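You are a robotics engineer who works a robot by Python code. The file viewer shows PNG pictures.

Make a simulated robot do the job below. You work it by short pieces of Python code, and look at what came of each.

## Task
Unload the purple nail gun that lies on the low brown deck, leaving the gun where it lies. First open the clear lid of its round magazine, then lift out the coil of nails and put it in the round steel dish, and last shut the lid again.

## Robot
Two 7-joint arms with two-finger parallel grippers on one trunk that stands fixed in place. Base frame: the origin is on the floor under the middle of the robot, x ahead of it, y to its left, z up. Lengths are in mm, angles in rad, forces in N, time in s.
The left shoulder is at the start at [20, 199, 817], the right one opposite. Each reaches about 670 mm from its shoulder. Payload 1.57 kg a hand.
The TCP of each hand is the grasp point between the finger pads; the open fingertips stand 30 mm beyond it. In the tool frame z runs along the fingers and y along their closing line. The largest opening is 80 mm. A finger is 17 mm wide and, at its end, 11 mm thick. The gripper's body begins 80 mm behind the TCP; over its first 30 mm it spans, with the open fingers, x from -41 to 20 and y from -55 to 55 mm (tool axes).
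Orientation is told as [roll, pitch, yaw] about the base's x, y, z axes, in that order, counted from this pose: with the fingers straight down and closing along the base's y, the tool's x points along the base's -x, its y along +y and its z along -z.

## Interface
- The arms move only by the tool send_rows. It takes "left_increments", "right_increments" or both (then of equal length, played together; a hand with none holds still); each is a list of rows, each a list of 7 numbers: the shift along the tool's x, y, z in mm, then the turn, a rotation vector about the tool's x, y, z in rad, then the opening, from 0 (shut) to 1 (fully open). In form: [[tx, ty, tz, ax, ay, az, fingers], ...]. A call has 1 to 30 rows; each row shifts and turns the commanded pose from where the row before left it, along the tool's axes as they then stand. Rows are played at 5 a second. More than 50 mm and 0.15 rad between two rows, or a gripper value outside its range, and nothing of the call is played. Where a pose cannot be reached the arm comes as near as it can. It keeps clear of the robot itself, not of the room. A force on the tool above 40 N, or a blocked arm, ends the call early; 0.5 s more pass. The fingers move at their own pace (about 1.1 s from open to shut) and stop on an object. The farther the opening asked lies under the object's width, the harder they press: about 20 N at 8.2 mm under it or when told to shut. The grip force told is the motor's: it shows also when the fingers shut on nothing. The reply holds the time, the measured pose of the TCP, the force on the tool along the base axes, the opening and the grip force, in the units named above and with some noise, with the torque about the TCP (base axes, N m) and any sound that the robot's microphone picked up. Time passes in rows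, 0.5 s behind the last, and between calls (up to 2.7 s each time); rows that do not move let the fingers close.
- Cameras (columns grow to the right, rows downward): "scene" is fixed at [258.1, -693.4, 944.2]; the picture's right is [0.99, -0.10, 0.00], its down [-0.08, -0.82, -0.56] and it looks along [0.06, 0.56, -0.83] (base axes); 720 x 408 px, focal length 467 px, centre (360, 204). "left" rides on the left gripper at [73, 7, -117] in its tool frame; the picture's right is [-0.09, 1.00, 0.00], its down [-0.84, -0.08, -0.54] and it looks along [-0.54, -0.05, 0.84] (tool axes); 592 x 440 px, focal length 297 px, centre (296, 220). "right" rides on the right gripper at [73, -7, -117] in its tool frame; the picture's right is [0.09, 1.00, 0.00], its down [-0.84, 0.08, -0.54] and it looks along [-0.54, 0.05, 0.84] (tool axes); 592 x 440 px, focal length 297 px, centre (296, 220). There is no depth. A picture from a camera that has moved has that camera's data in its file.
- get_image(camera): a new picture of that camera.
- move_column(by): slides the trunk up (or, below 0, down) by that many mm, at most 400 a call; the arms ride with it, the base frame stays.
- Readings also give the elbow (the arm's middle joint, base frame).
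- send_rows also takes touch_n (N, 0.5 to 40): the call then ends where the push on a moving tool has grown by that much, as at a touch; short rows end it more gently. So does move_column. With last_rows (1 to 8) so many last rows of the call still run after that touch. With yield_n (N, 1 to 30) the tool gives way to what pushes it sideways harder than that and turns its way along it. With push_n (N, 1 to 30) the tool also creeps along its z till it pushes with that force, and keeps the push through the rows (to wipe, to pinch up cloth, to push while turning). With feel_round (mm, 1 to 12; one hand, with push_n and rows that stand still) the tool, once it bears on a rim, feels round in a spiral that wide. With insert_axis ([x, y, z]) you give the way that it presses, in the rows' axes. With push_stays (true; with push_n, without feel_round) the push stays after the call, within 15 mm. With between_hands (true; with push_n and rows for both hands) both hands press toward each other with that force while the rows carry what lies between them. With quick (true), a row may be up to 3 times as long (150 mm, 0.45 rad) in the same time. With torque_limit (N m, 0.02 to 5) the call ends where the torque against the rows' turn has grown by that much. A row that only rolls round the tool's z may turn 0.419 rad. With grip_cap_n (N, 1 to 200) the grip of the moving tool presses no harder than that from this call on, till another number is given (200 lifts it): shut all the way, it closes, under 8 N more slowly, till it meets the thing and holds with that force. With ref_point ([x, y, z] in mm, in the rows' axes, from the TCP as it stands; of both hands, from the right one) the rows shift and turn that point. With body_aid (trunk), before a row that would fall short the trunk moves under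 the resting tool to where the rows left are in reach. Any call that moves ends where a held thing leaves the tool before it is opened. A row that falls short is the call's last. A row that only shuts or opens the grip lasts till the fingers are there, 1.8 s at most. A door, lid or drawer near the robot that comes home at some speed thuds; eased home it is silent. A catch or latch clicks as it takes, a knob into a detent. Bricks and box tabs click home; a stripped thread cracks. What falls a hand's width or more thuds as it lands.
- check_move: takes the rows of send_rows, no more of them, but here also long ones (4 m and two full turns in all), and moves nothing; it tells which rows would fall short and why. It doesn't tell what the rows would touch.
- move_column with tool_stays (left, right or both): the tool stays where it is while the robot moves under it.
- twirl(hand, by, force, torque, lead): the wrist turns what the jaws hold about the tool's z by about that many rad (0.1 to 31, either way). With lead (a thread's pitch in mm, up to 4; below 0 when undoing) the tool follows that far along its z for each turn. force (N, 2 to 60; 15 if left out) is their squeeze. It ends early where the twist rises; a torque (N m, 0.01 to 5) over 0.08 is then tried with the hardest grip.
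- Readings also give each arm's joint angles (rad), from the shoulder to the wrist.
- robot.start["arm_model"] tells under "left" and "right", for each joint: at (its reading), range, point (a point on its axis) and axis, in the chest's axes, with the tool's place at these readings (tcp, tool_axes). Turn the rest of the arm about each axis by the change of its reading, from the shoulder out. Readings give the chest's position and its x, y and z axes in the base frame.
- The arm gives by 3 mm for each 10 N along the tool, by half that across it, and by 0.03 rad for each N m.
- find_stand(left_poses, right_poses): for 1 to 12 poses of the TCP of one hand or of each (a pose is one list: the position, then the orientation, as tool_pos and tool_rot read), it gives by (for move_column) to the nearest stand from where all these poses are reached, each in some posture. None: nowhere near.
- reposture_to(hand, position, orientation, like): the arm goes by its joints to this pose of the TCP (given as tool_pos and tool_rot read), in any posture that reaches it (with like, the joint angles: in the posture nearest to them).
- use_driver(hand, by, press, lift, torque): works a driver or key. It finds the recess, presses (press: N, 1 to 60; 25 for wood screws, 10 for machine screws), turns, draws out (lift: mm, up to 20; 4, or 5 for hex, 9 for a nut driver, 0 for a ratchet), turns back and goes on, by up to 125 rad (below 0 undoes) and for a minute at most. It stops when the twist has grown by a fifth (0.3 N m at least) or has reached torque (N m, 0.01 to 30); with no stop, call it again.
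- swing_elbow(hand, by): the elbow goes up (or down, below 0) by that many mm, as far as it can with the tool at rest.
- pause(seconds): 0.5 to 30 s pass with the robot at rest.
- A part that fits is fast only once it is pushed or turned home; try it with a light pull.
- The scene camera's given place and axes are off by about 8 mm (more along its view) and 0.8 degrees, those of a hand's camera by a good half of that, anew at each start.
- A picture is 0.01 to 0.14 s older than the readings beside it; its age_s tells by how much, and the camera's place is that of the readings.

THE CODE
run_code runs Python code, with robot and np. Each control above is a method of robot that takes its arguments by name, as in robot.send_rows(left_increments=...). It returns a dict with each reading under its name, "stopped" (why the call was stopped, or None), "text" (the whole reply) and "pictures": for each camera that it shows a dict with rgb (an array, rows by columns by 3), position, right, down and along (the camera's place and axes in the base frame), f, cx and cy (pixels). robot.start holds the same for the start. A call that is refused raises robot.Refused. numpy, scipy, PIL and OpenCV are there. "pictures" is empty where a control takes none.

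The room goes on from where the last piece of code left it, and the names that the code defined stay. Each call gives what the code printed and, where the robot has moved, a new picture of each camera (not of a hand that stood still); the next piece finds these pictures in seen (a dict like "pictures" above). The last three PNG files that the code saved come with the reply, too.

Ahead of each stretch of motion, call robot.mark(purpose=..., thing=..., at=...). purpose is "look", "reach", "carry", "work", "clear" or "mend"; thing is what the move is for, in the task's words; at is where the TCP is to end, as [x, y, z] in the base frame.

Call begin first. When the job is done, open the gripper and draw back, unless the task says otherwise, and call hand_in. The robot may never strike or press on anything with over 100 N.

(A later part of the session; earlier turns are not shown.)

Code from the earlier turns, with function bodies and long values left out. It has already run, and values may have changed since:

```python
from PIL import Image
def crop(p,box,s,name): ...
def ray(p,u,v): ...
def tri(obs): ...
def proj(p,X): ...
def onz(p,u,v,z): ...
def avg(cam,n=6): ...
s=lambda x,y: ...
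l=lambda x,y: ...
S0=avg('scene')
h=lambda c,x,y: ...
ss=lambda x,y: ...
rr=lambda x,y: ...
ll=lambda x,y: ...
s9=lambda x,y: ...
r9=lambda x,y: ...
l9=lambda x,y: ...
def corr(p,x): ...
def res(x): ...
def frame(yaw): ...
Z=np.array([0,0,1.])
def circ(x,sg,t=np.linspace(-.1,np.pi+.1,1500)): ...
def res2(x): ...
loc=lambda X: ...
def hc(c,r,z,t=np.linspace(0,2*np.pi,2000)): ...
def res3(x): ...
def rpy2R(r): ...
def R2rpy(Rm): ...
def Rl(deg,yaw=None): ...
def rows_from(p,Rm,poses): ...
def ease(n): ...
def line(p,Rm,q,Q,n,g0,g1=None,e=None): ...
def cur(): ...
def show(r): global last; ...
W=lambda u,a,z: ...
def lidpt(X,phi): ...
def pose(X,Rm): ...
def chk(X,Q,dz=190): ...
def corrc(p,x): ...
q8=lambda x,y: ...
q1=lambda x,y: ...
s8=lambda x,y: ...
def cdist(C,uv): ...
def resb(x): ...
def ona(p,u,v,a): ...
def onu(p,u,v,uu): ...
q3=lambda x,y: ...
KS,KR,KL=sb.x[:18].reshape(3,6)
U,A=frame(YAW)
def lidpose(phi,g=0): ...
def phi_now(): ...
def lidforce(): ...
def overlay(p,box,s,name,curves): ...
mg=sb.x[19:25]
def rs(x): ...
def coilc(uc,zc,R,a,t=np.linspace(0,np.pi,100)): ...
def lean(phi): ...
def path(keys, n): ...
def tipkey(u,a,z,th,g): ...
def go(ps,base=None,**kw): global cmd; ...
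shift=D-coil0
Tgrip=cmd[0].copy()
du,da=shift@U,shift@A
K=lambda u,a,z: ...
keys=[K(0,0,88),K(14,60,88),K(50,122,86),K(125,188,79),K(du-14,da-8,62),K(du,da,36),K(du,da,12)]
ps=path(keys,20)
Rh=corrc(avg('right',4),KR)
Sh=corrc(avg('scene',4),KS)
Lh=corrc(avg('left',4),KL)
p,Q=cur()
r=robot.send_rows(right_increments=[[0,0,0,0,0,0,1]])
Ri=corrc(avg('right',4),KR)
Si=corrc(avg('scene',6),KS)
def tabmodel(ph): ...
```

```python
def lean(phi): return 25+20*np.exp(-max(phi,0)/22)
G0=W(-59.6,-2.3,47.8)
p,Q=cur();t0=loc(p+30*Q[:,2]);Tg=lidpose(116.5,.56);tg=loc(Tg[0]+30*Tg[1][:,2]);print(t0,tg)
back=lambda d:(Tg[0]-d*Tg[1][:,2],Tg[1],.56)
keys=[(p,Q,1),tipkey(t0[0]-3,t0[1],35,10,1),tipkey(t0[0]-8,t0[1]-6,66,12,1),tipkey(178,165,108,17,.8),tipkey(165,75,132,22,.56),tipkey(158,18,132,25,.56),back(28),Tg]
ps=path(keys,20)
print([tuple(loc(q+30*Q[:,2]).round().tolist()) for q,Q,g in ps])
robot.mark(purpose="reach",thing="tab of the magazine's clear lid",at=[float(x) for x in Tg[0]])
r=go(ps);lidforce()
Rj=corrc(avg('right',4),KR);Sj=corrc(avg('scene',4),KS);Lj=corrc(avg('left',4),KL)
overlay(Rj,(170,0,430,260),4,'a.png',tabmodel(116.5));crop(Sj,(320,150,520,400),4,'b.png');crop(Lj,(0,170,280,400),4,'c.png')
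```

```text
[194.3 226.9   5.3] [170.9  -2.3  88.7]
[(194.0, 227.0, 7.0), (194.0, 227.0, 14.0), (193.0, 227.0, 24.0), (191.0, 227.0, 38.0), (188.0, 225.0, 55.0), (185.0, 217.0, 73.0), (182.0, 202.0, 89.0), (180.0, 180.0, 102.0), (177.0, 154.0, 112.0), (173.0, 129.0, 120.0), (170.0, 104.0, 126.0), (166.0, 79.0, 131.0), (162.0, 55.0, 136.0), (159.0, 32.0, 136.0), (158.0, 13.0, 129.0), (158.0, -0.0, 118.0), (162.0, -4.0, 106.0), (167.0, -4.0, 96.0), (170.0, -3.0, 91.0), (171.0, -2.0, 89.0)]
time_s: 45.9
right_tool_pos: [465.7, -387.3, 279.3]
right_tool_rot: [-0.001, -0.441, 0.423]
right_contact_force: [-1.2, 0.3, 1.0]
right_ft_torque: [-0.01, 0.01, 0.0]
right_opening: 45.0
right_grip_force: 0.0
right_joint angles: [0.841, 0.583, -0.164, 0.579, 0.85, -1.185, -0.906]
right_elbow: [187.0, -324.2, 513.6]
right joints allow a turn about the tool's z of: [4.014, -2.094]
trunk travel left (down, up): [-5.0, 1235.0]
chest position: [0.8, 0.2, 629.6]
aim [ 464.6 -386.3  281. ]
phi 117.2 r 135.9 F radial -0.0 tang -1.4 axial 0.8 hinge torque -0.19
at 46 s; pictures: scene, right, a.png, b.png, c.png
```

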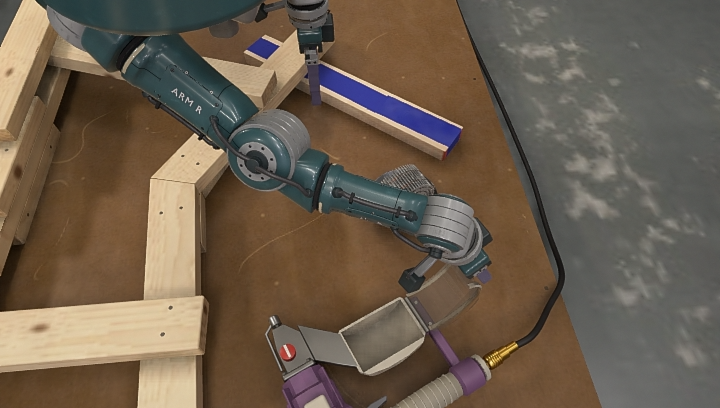

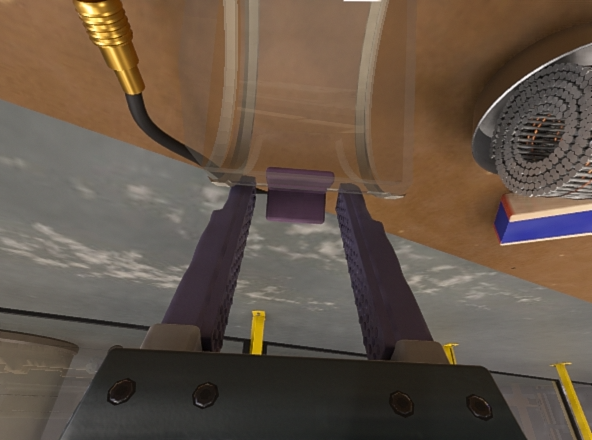

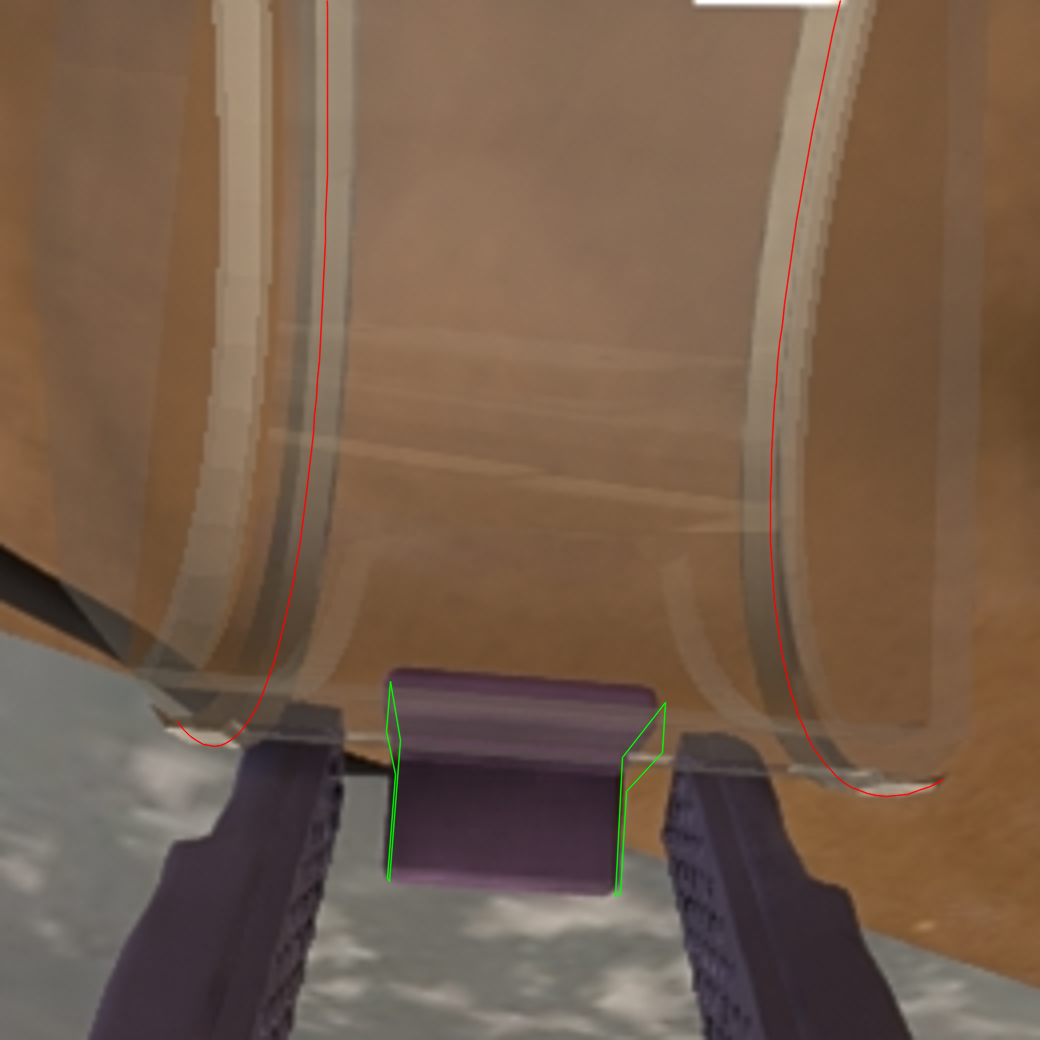

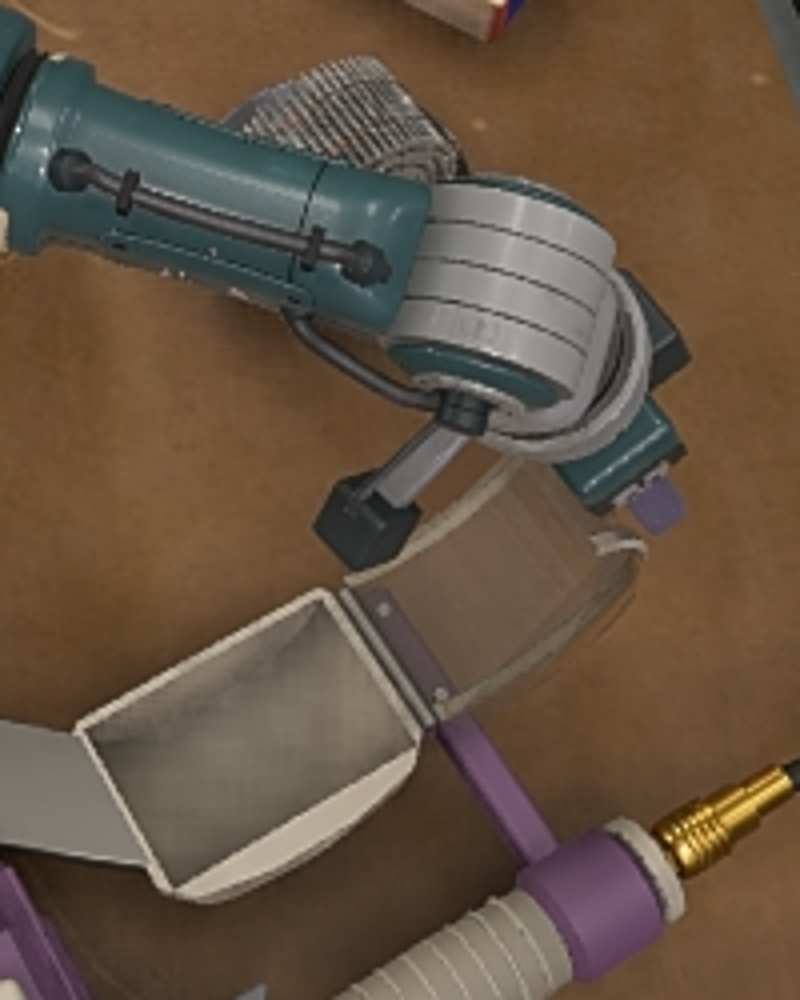

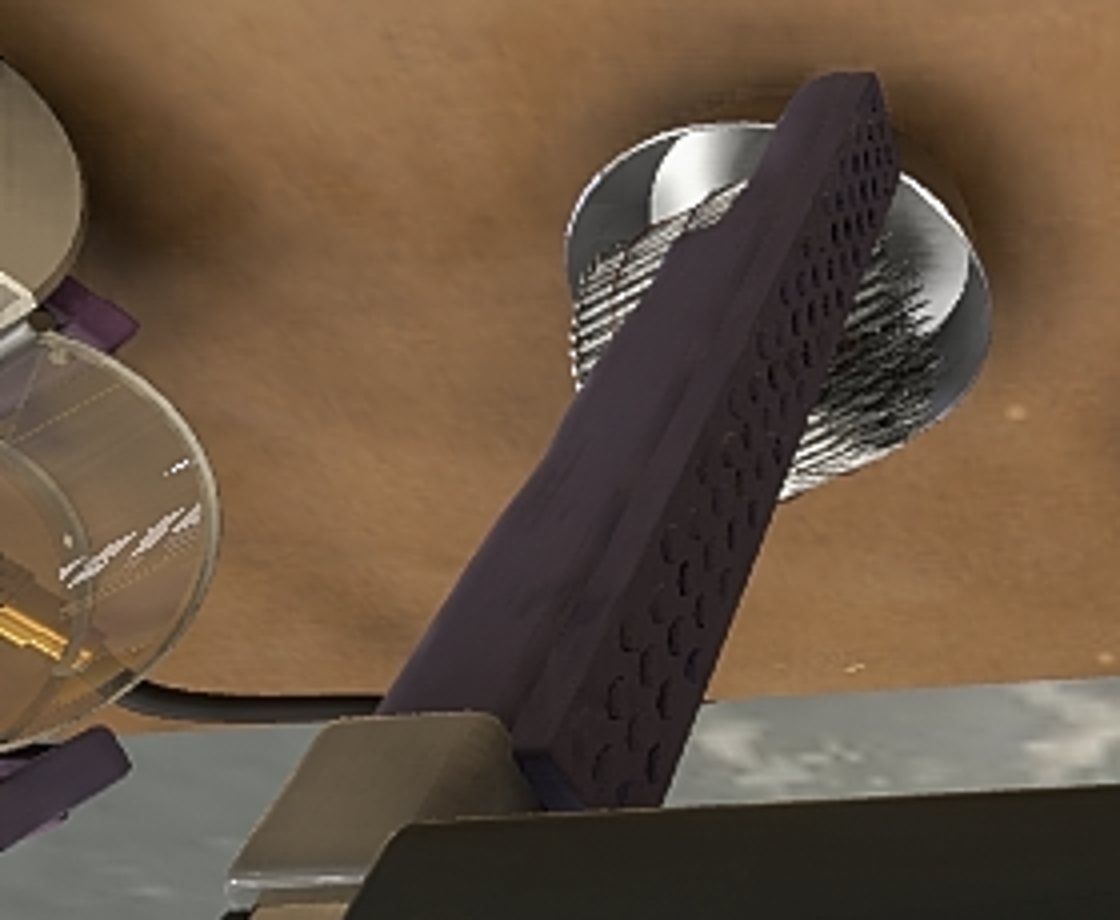

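```python
r=robot.send_rows(right_increments=[[0,0,0,0,0,0,0]],grip_cap_n=14);show(r);lidforce()
if 28<r['right_opening']<34:
    robot.mark(purpose="work",thing="clear lid of the magazine (shut it)",at=[float(x) for x in lidpose(0)[0]])
    r=go([lidpose(116.5+(9-116.5)*s) for s in ease(24)],base=cmd);lidforce()
Rk=corrc(avg('right',4),KR);Sk=corrc(avg('scene',4),KS)
overlay(Rk,(170,20,430,280),4,'a.png',tabmodel(9));crop(Sk,(290,270,450,408),7,'b.png')
```

```text
time_s: 47.5
right_tool_pos: [466.0, -387.3, 279.4]
right_tool_rot: [-0.003, -0.441, 0.423]
right_contact_force: [-0.7, -0.4, -0.3]
right_mean force: [0.11, -0.02, -0.06]
right_ft_torque: [0.02, -0.01, 0.01]
right_opening: 31.9
right_grip_force: 12.2
right_joint angles: [0.84, 0.583, -0.164, 0.581, 0.85, -1.185, -0.904]
right_elbow: [187.0, -324.2, 513.6]
right joints allow a turn about the tool's z of: [4.014, -2.094]
trunk travel left (down, up): [-5.0, 1235.0]
chest position: [0.8, 0.2, 629.6]
phi 117.3 r 136.2 F radial -0.8 tang -0.3 axial -0.1 hinge torque -0.08
time_s: 52.7
right_tool_pos: [258.7, -478.6, 249.6]
right_tool_rot: [0.0, -0.669, 0.418]
right_contact_force: [-2.8, 1.1, 1.5]
right_ft_torque: [0.01, -0.12, -0.01]
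right_opening: 31.9
right_grip_force: 11.8
right_joint angles: [-0.253, 0.721, 0.658, 1.148, 1.382, -1.237, -1.342]
right_elbow: [-2.7, -368.4, 460.0]
right joints allow a turn about the tool's z of: [5.411, -1.571]
trunk travel left (down, up): [-5.0, 1235.0]
chest position: [-1.0, 1.1, 629.7]
aim [ 261.2 -477.5  250.1]
phi 8.3 r 138.7 F radial 2.6 tang 0.3 axial 2.1 hinge torque -0.08
at 53 s; pictures: scene, right, a.png, b.png
```

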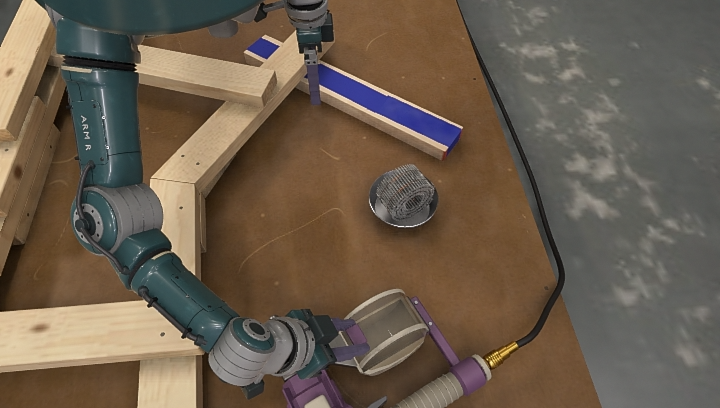

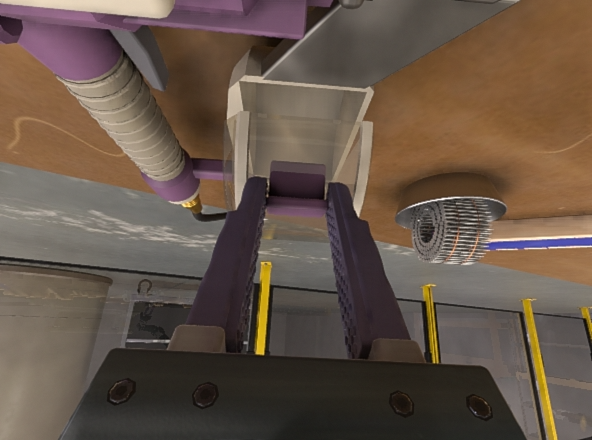

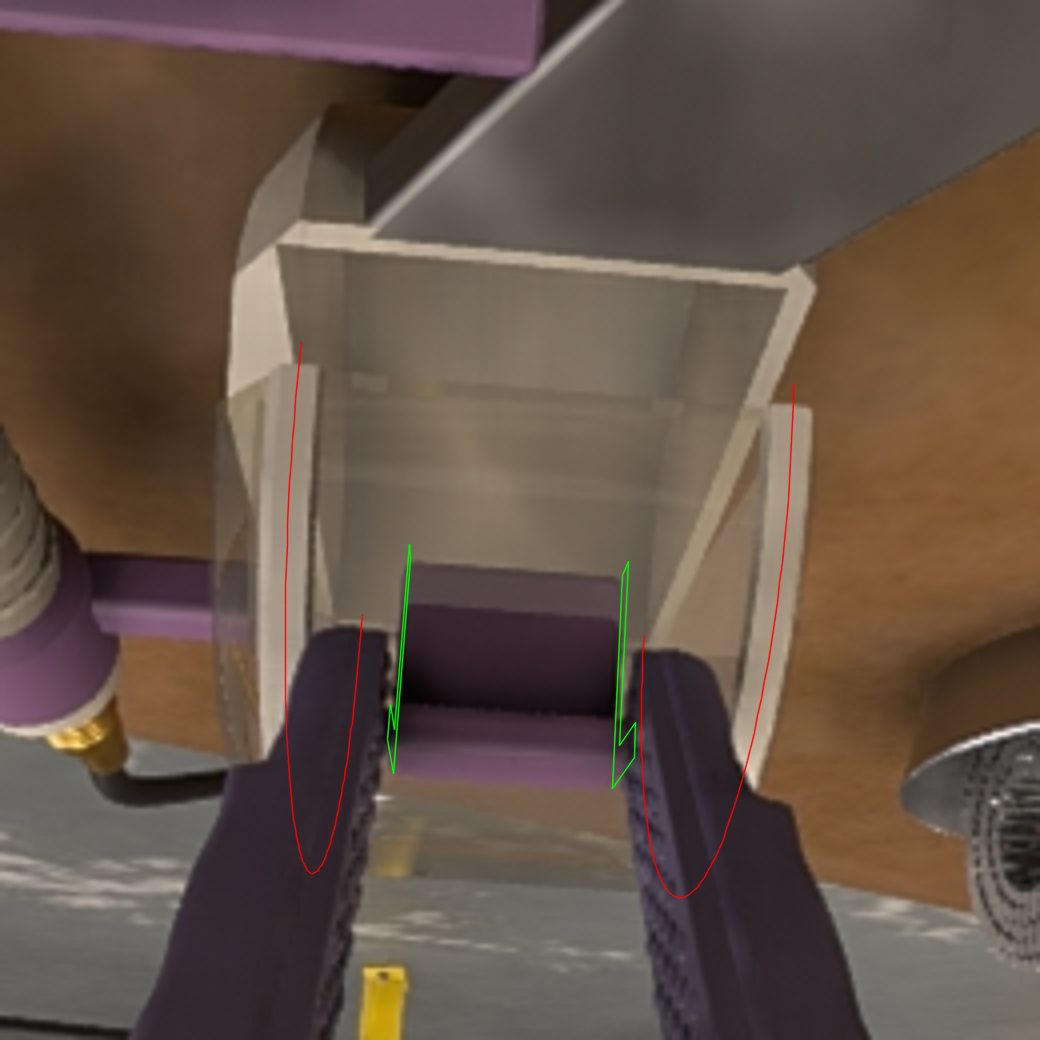

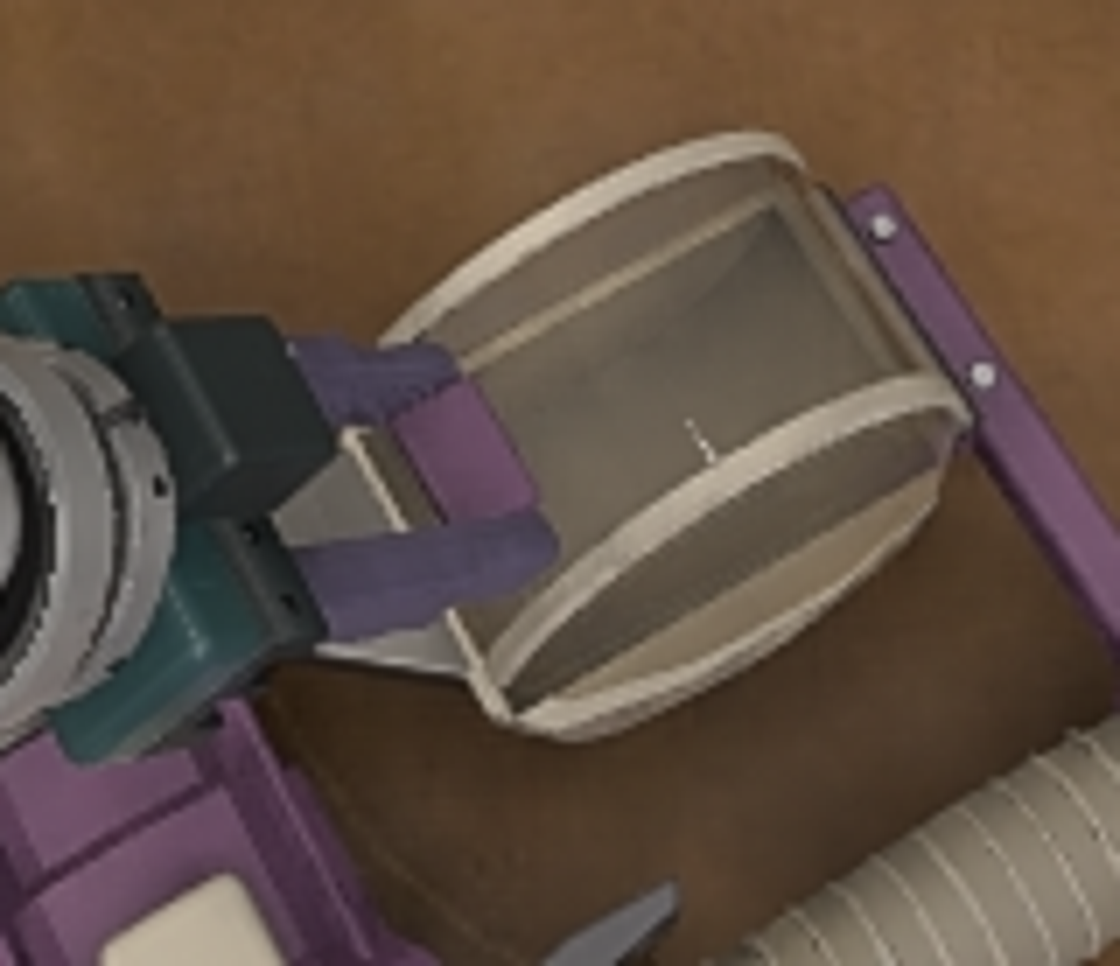

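```python
r=go([lidpose(f) for f in (8,6.5,5,3.8,2.8,2,1.3,0.6,0,-0.6,-1.2,-1.8,-2.4,-3,-3.6)],base=cmd,touch_n=9);lidforce()
Rm_=corrc(avg('right',6),KR);Sm=corrc(avg('scene',6),KS)
crop(Rm_,(200,70,400,270),5,'a.png');crop(Sm,(290,290,430,408),8,'b.png')
```

```text
time_s: 54.6
right_tool_pos: [250.4, -482.1, 230.2]
right_tool_rot: [-0.002, -0.737, 0.42]
right_contact_force: [-0.8, -0.1, -7.9]
right_ft_torque: [-0.1, 0.26, -0.03]
right_opening: 31.9
right_grip_force: 11.6
right_joint angles: [-0.204, 0.696, 0.679, 0.969, 1.447, -1.225, -1.541]
right_elbow: [4.4, -363.4, 455.5]
right joints allow a turn about the tool's z of: [4.538, -1.396]
trunk travel left (down, up): [-5.0, 1235.0]
chest position: [-0.6, 0.4, 629.6]
heard: click
stopped in row 7 (right hand): the force on the tool changed by as much as was asked; the commanded pose now lies on the row's line, as far along as the tool got
aim [ 248.9 -483.   220.7]
phi -0.0 r 138.4 F radial -2.0 tang -7.7 axial 0.2 hinge torque -0.92
at 55 s; pictures: scene, right, a.png, b.png
```

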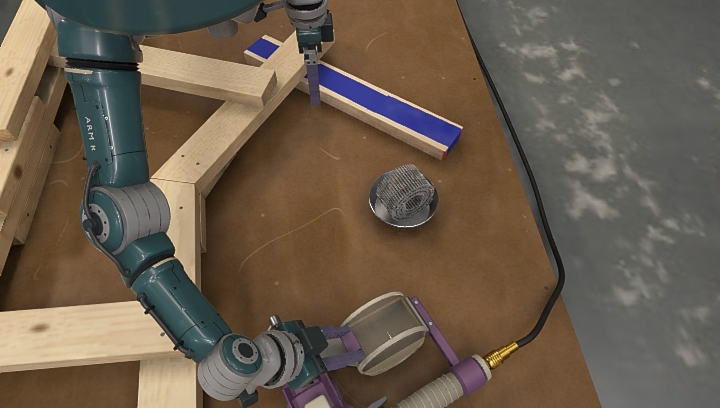

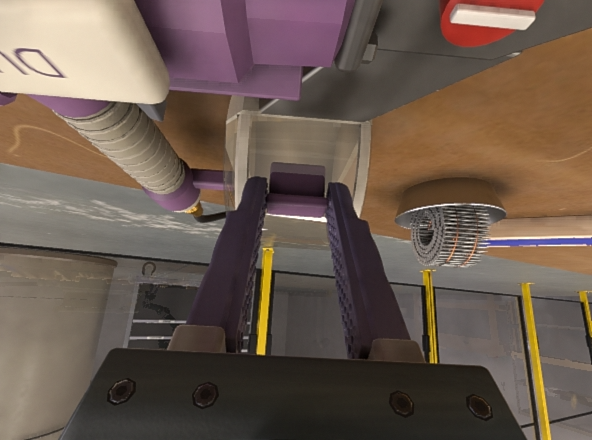

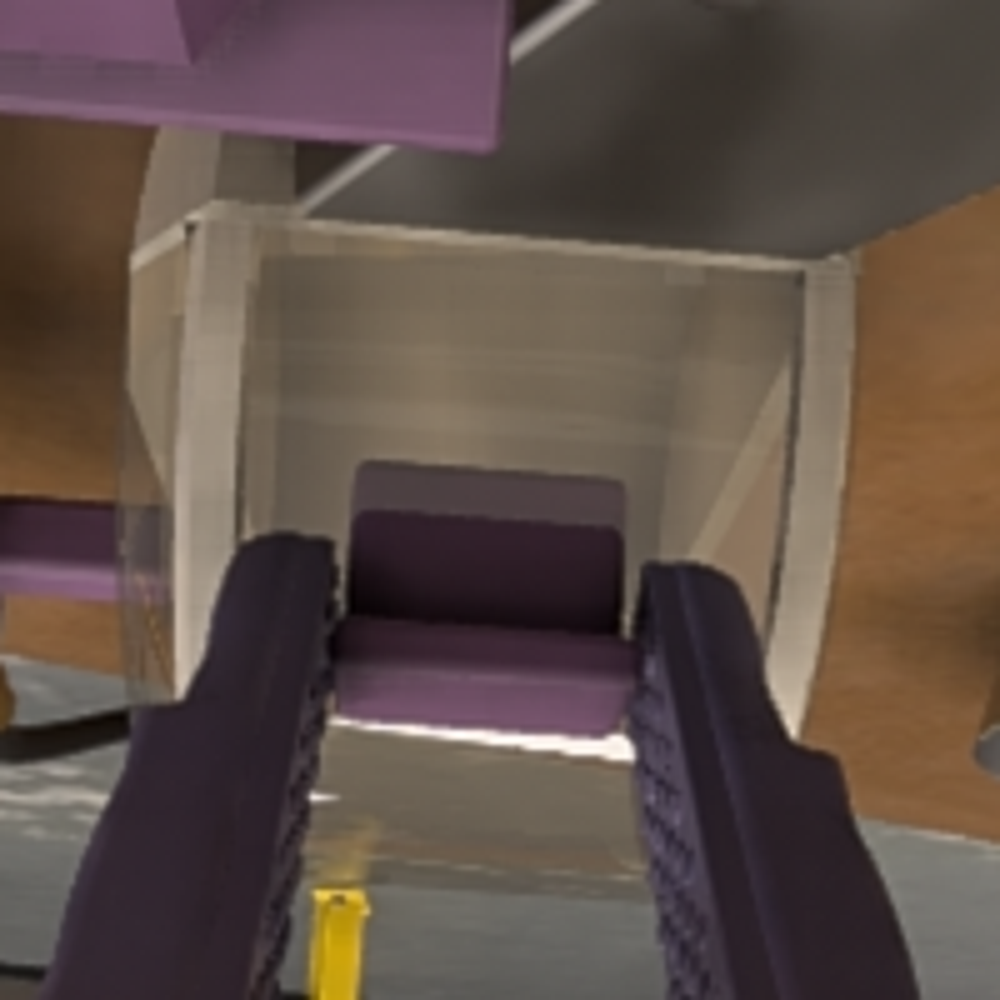

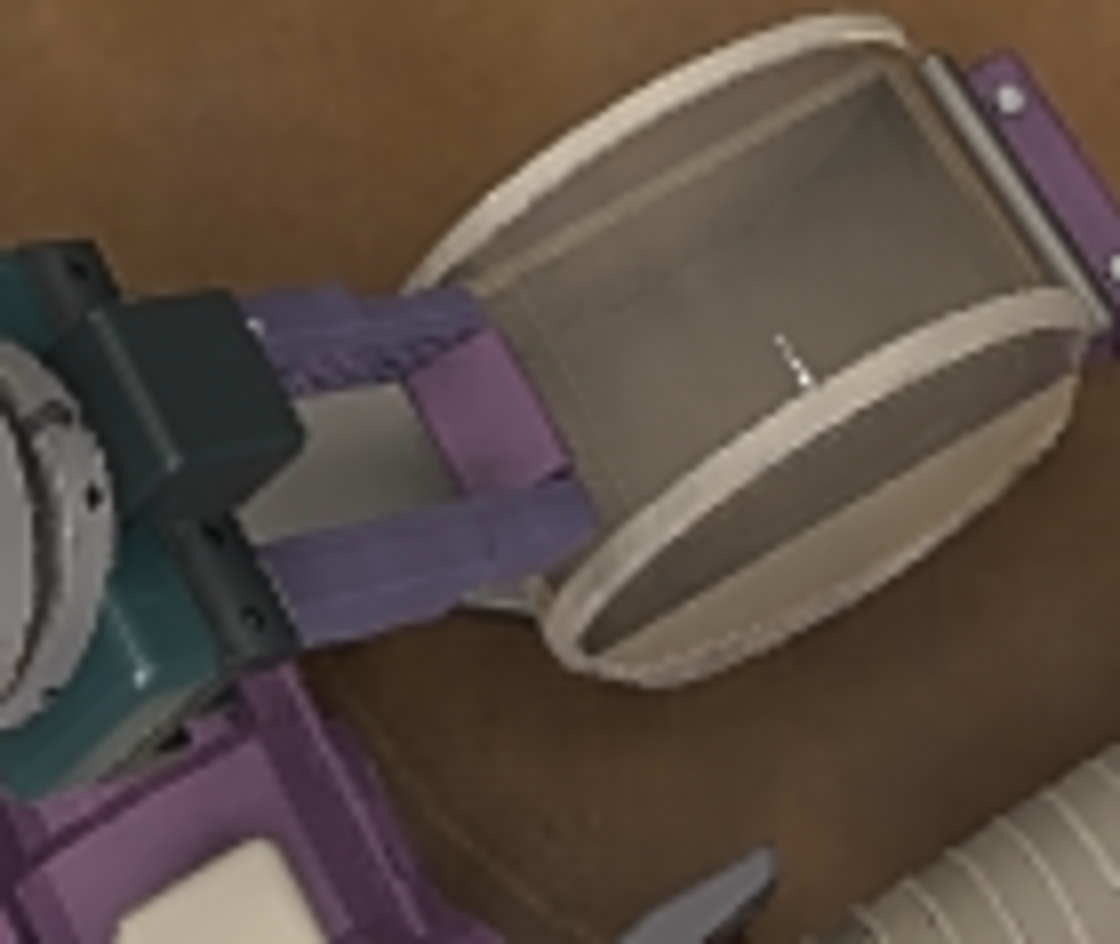

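```python
p,Q=cur();end=p-55*U+120*Z
robot.mark(purpose="clear",thing="clear lid of the magazine",at=[float(x) for x in end])
r=robot.send_rows(right_increments=[[0,0,0,0,0,0,.58]]);show(r)
p,Q=cur()
r=go(path([(p,Q,.58),(p-30*Q[:,2],Q,.7),(end,Q,1)],10))
Sz=corrc(avg('scene',8),KS);Rz=corrc(avg('right',4),KR)
a=np.hstack([S0['rgb'][280:400,255:500],Sz['rgb'][280:400,255:500]]);Image.fromarray(a).resize((a.shape[1]*3,a.shape[0]*3),Image.BICUBIC).save('a.png')
crop(Sz,(320,280,450,390),9,'b.png');crop(Sz,(345,140,465,245),7,'c.png')
```

```text
time_s: 56.4
right_tool_pos: [252.1, -481.2, 229.2]
right_tool_rot: [-0.003, -0.737, 0.421]
right_contact_force: [-0.2, 0.9, 0.0]
right_mean force: [-1.25, 0.17, -0.98]
right_ft_torque: [-0.02, 0.0, 0.01]
right_opening: 47.1
right_grip_force: 0.0
right_joint angles: [-0.201, 0.696, 0.675, 0.965, 1.447, -1.225, -1.545]
right_elbow: [4.7, -364.9, 457.8]
right joints allow a turn about the tool's z of: [4.712, -1.396]
trunk travel left (down, up): [-5.0, 1235.0]
chest position: [-1.3, 0.2, 630.4]
time_s: 58.9
right_tool_pos: [199.5, -506.6, 352.9]
right_tool_rot: [-0.003, -0.753, 0.43]
right_contact_force: [0.2, 0.4, -0.5]
right_ft_torque: [0.02, -0.01, -0.02]
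right_opening: 78.0
right_grip_force: 0.1
right_joint angles: [-0.576, 0.77, 1.091, 1.358, 1.588, -1.496, -1.295]
right_elbow: [-55.5, -381.3, 492.3]
right joints allow a turn about the tool's z of: [4.363, -1.571]
trunk travel left (down, up): [-5.0, 1235.0]
chest position: [-0.9, 0.1, 630.4]
aim [ 200.2 -504.6  350.2]
at 59 s; pictures: scene, right, a.png, b.png, c.png
```

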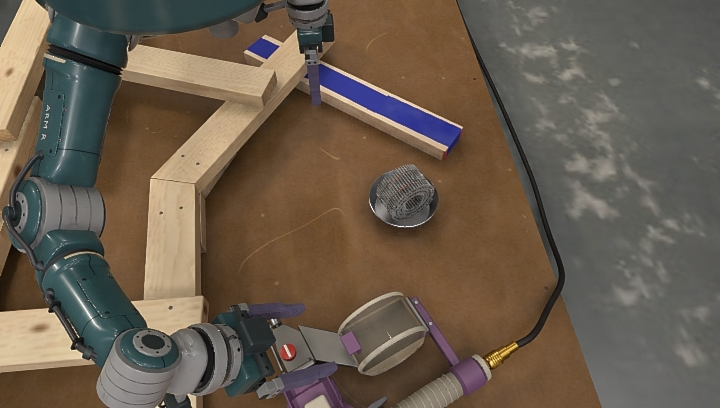

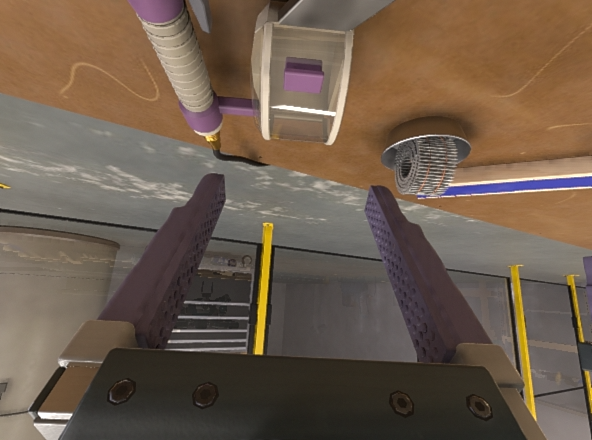

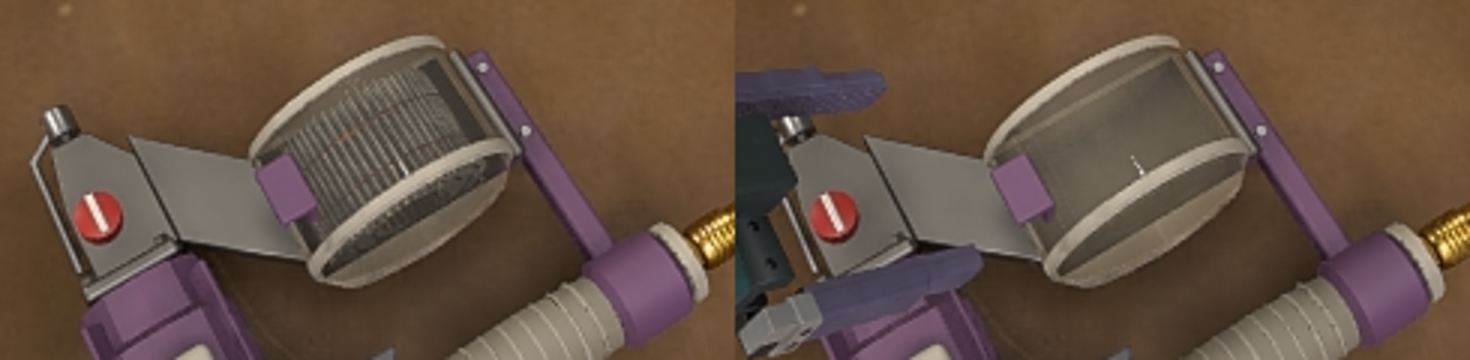

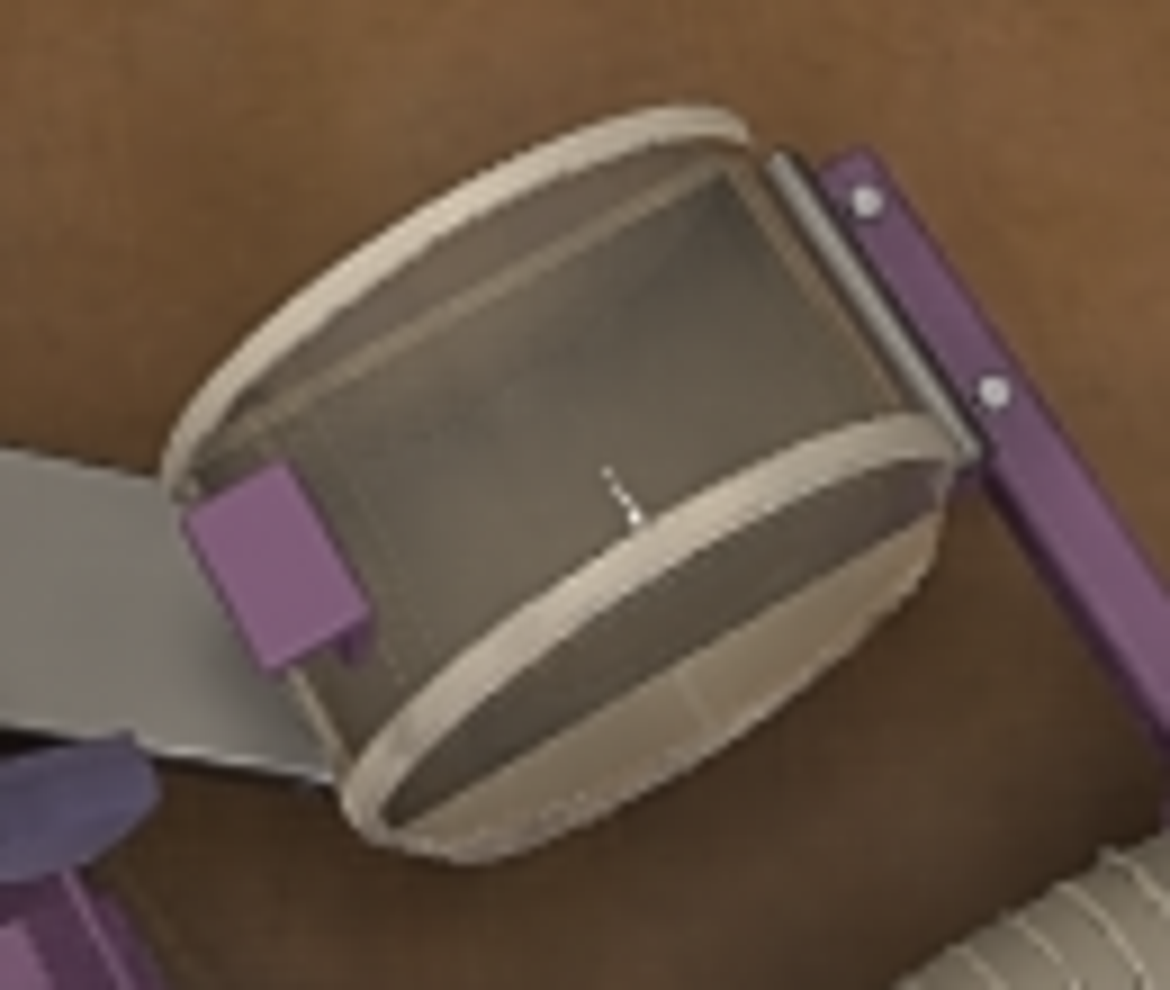

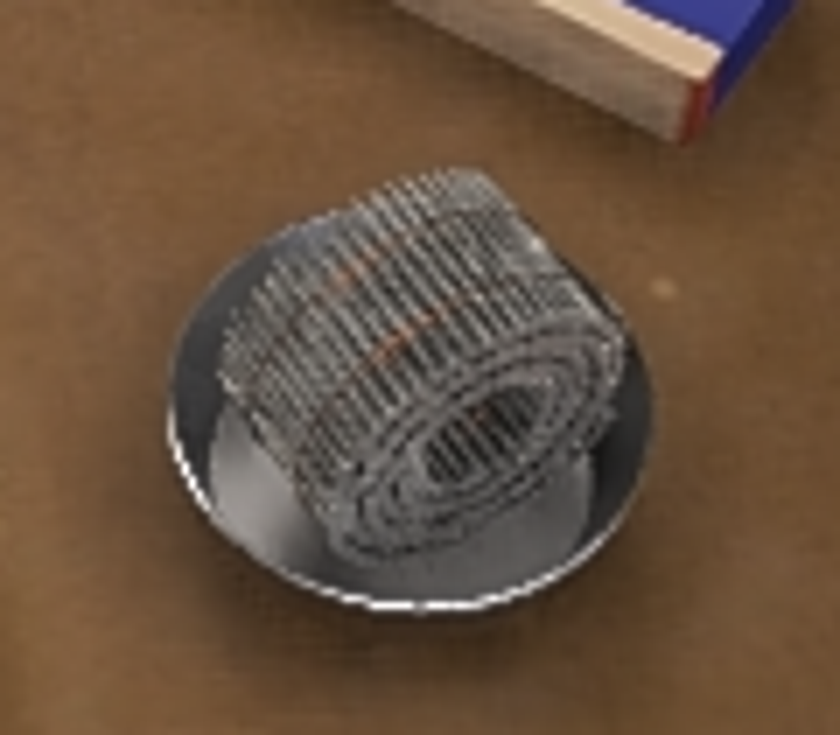

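Request:
hand_in()

```text
Handed in.
```

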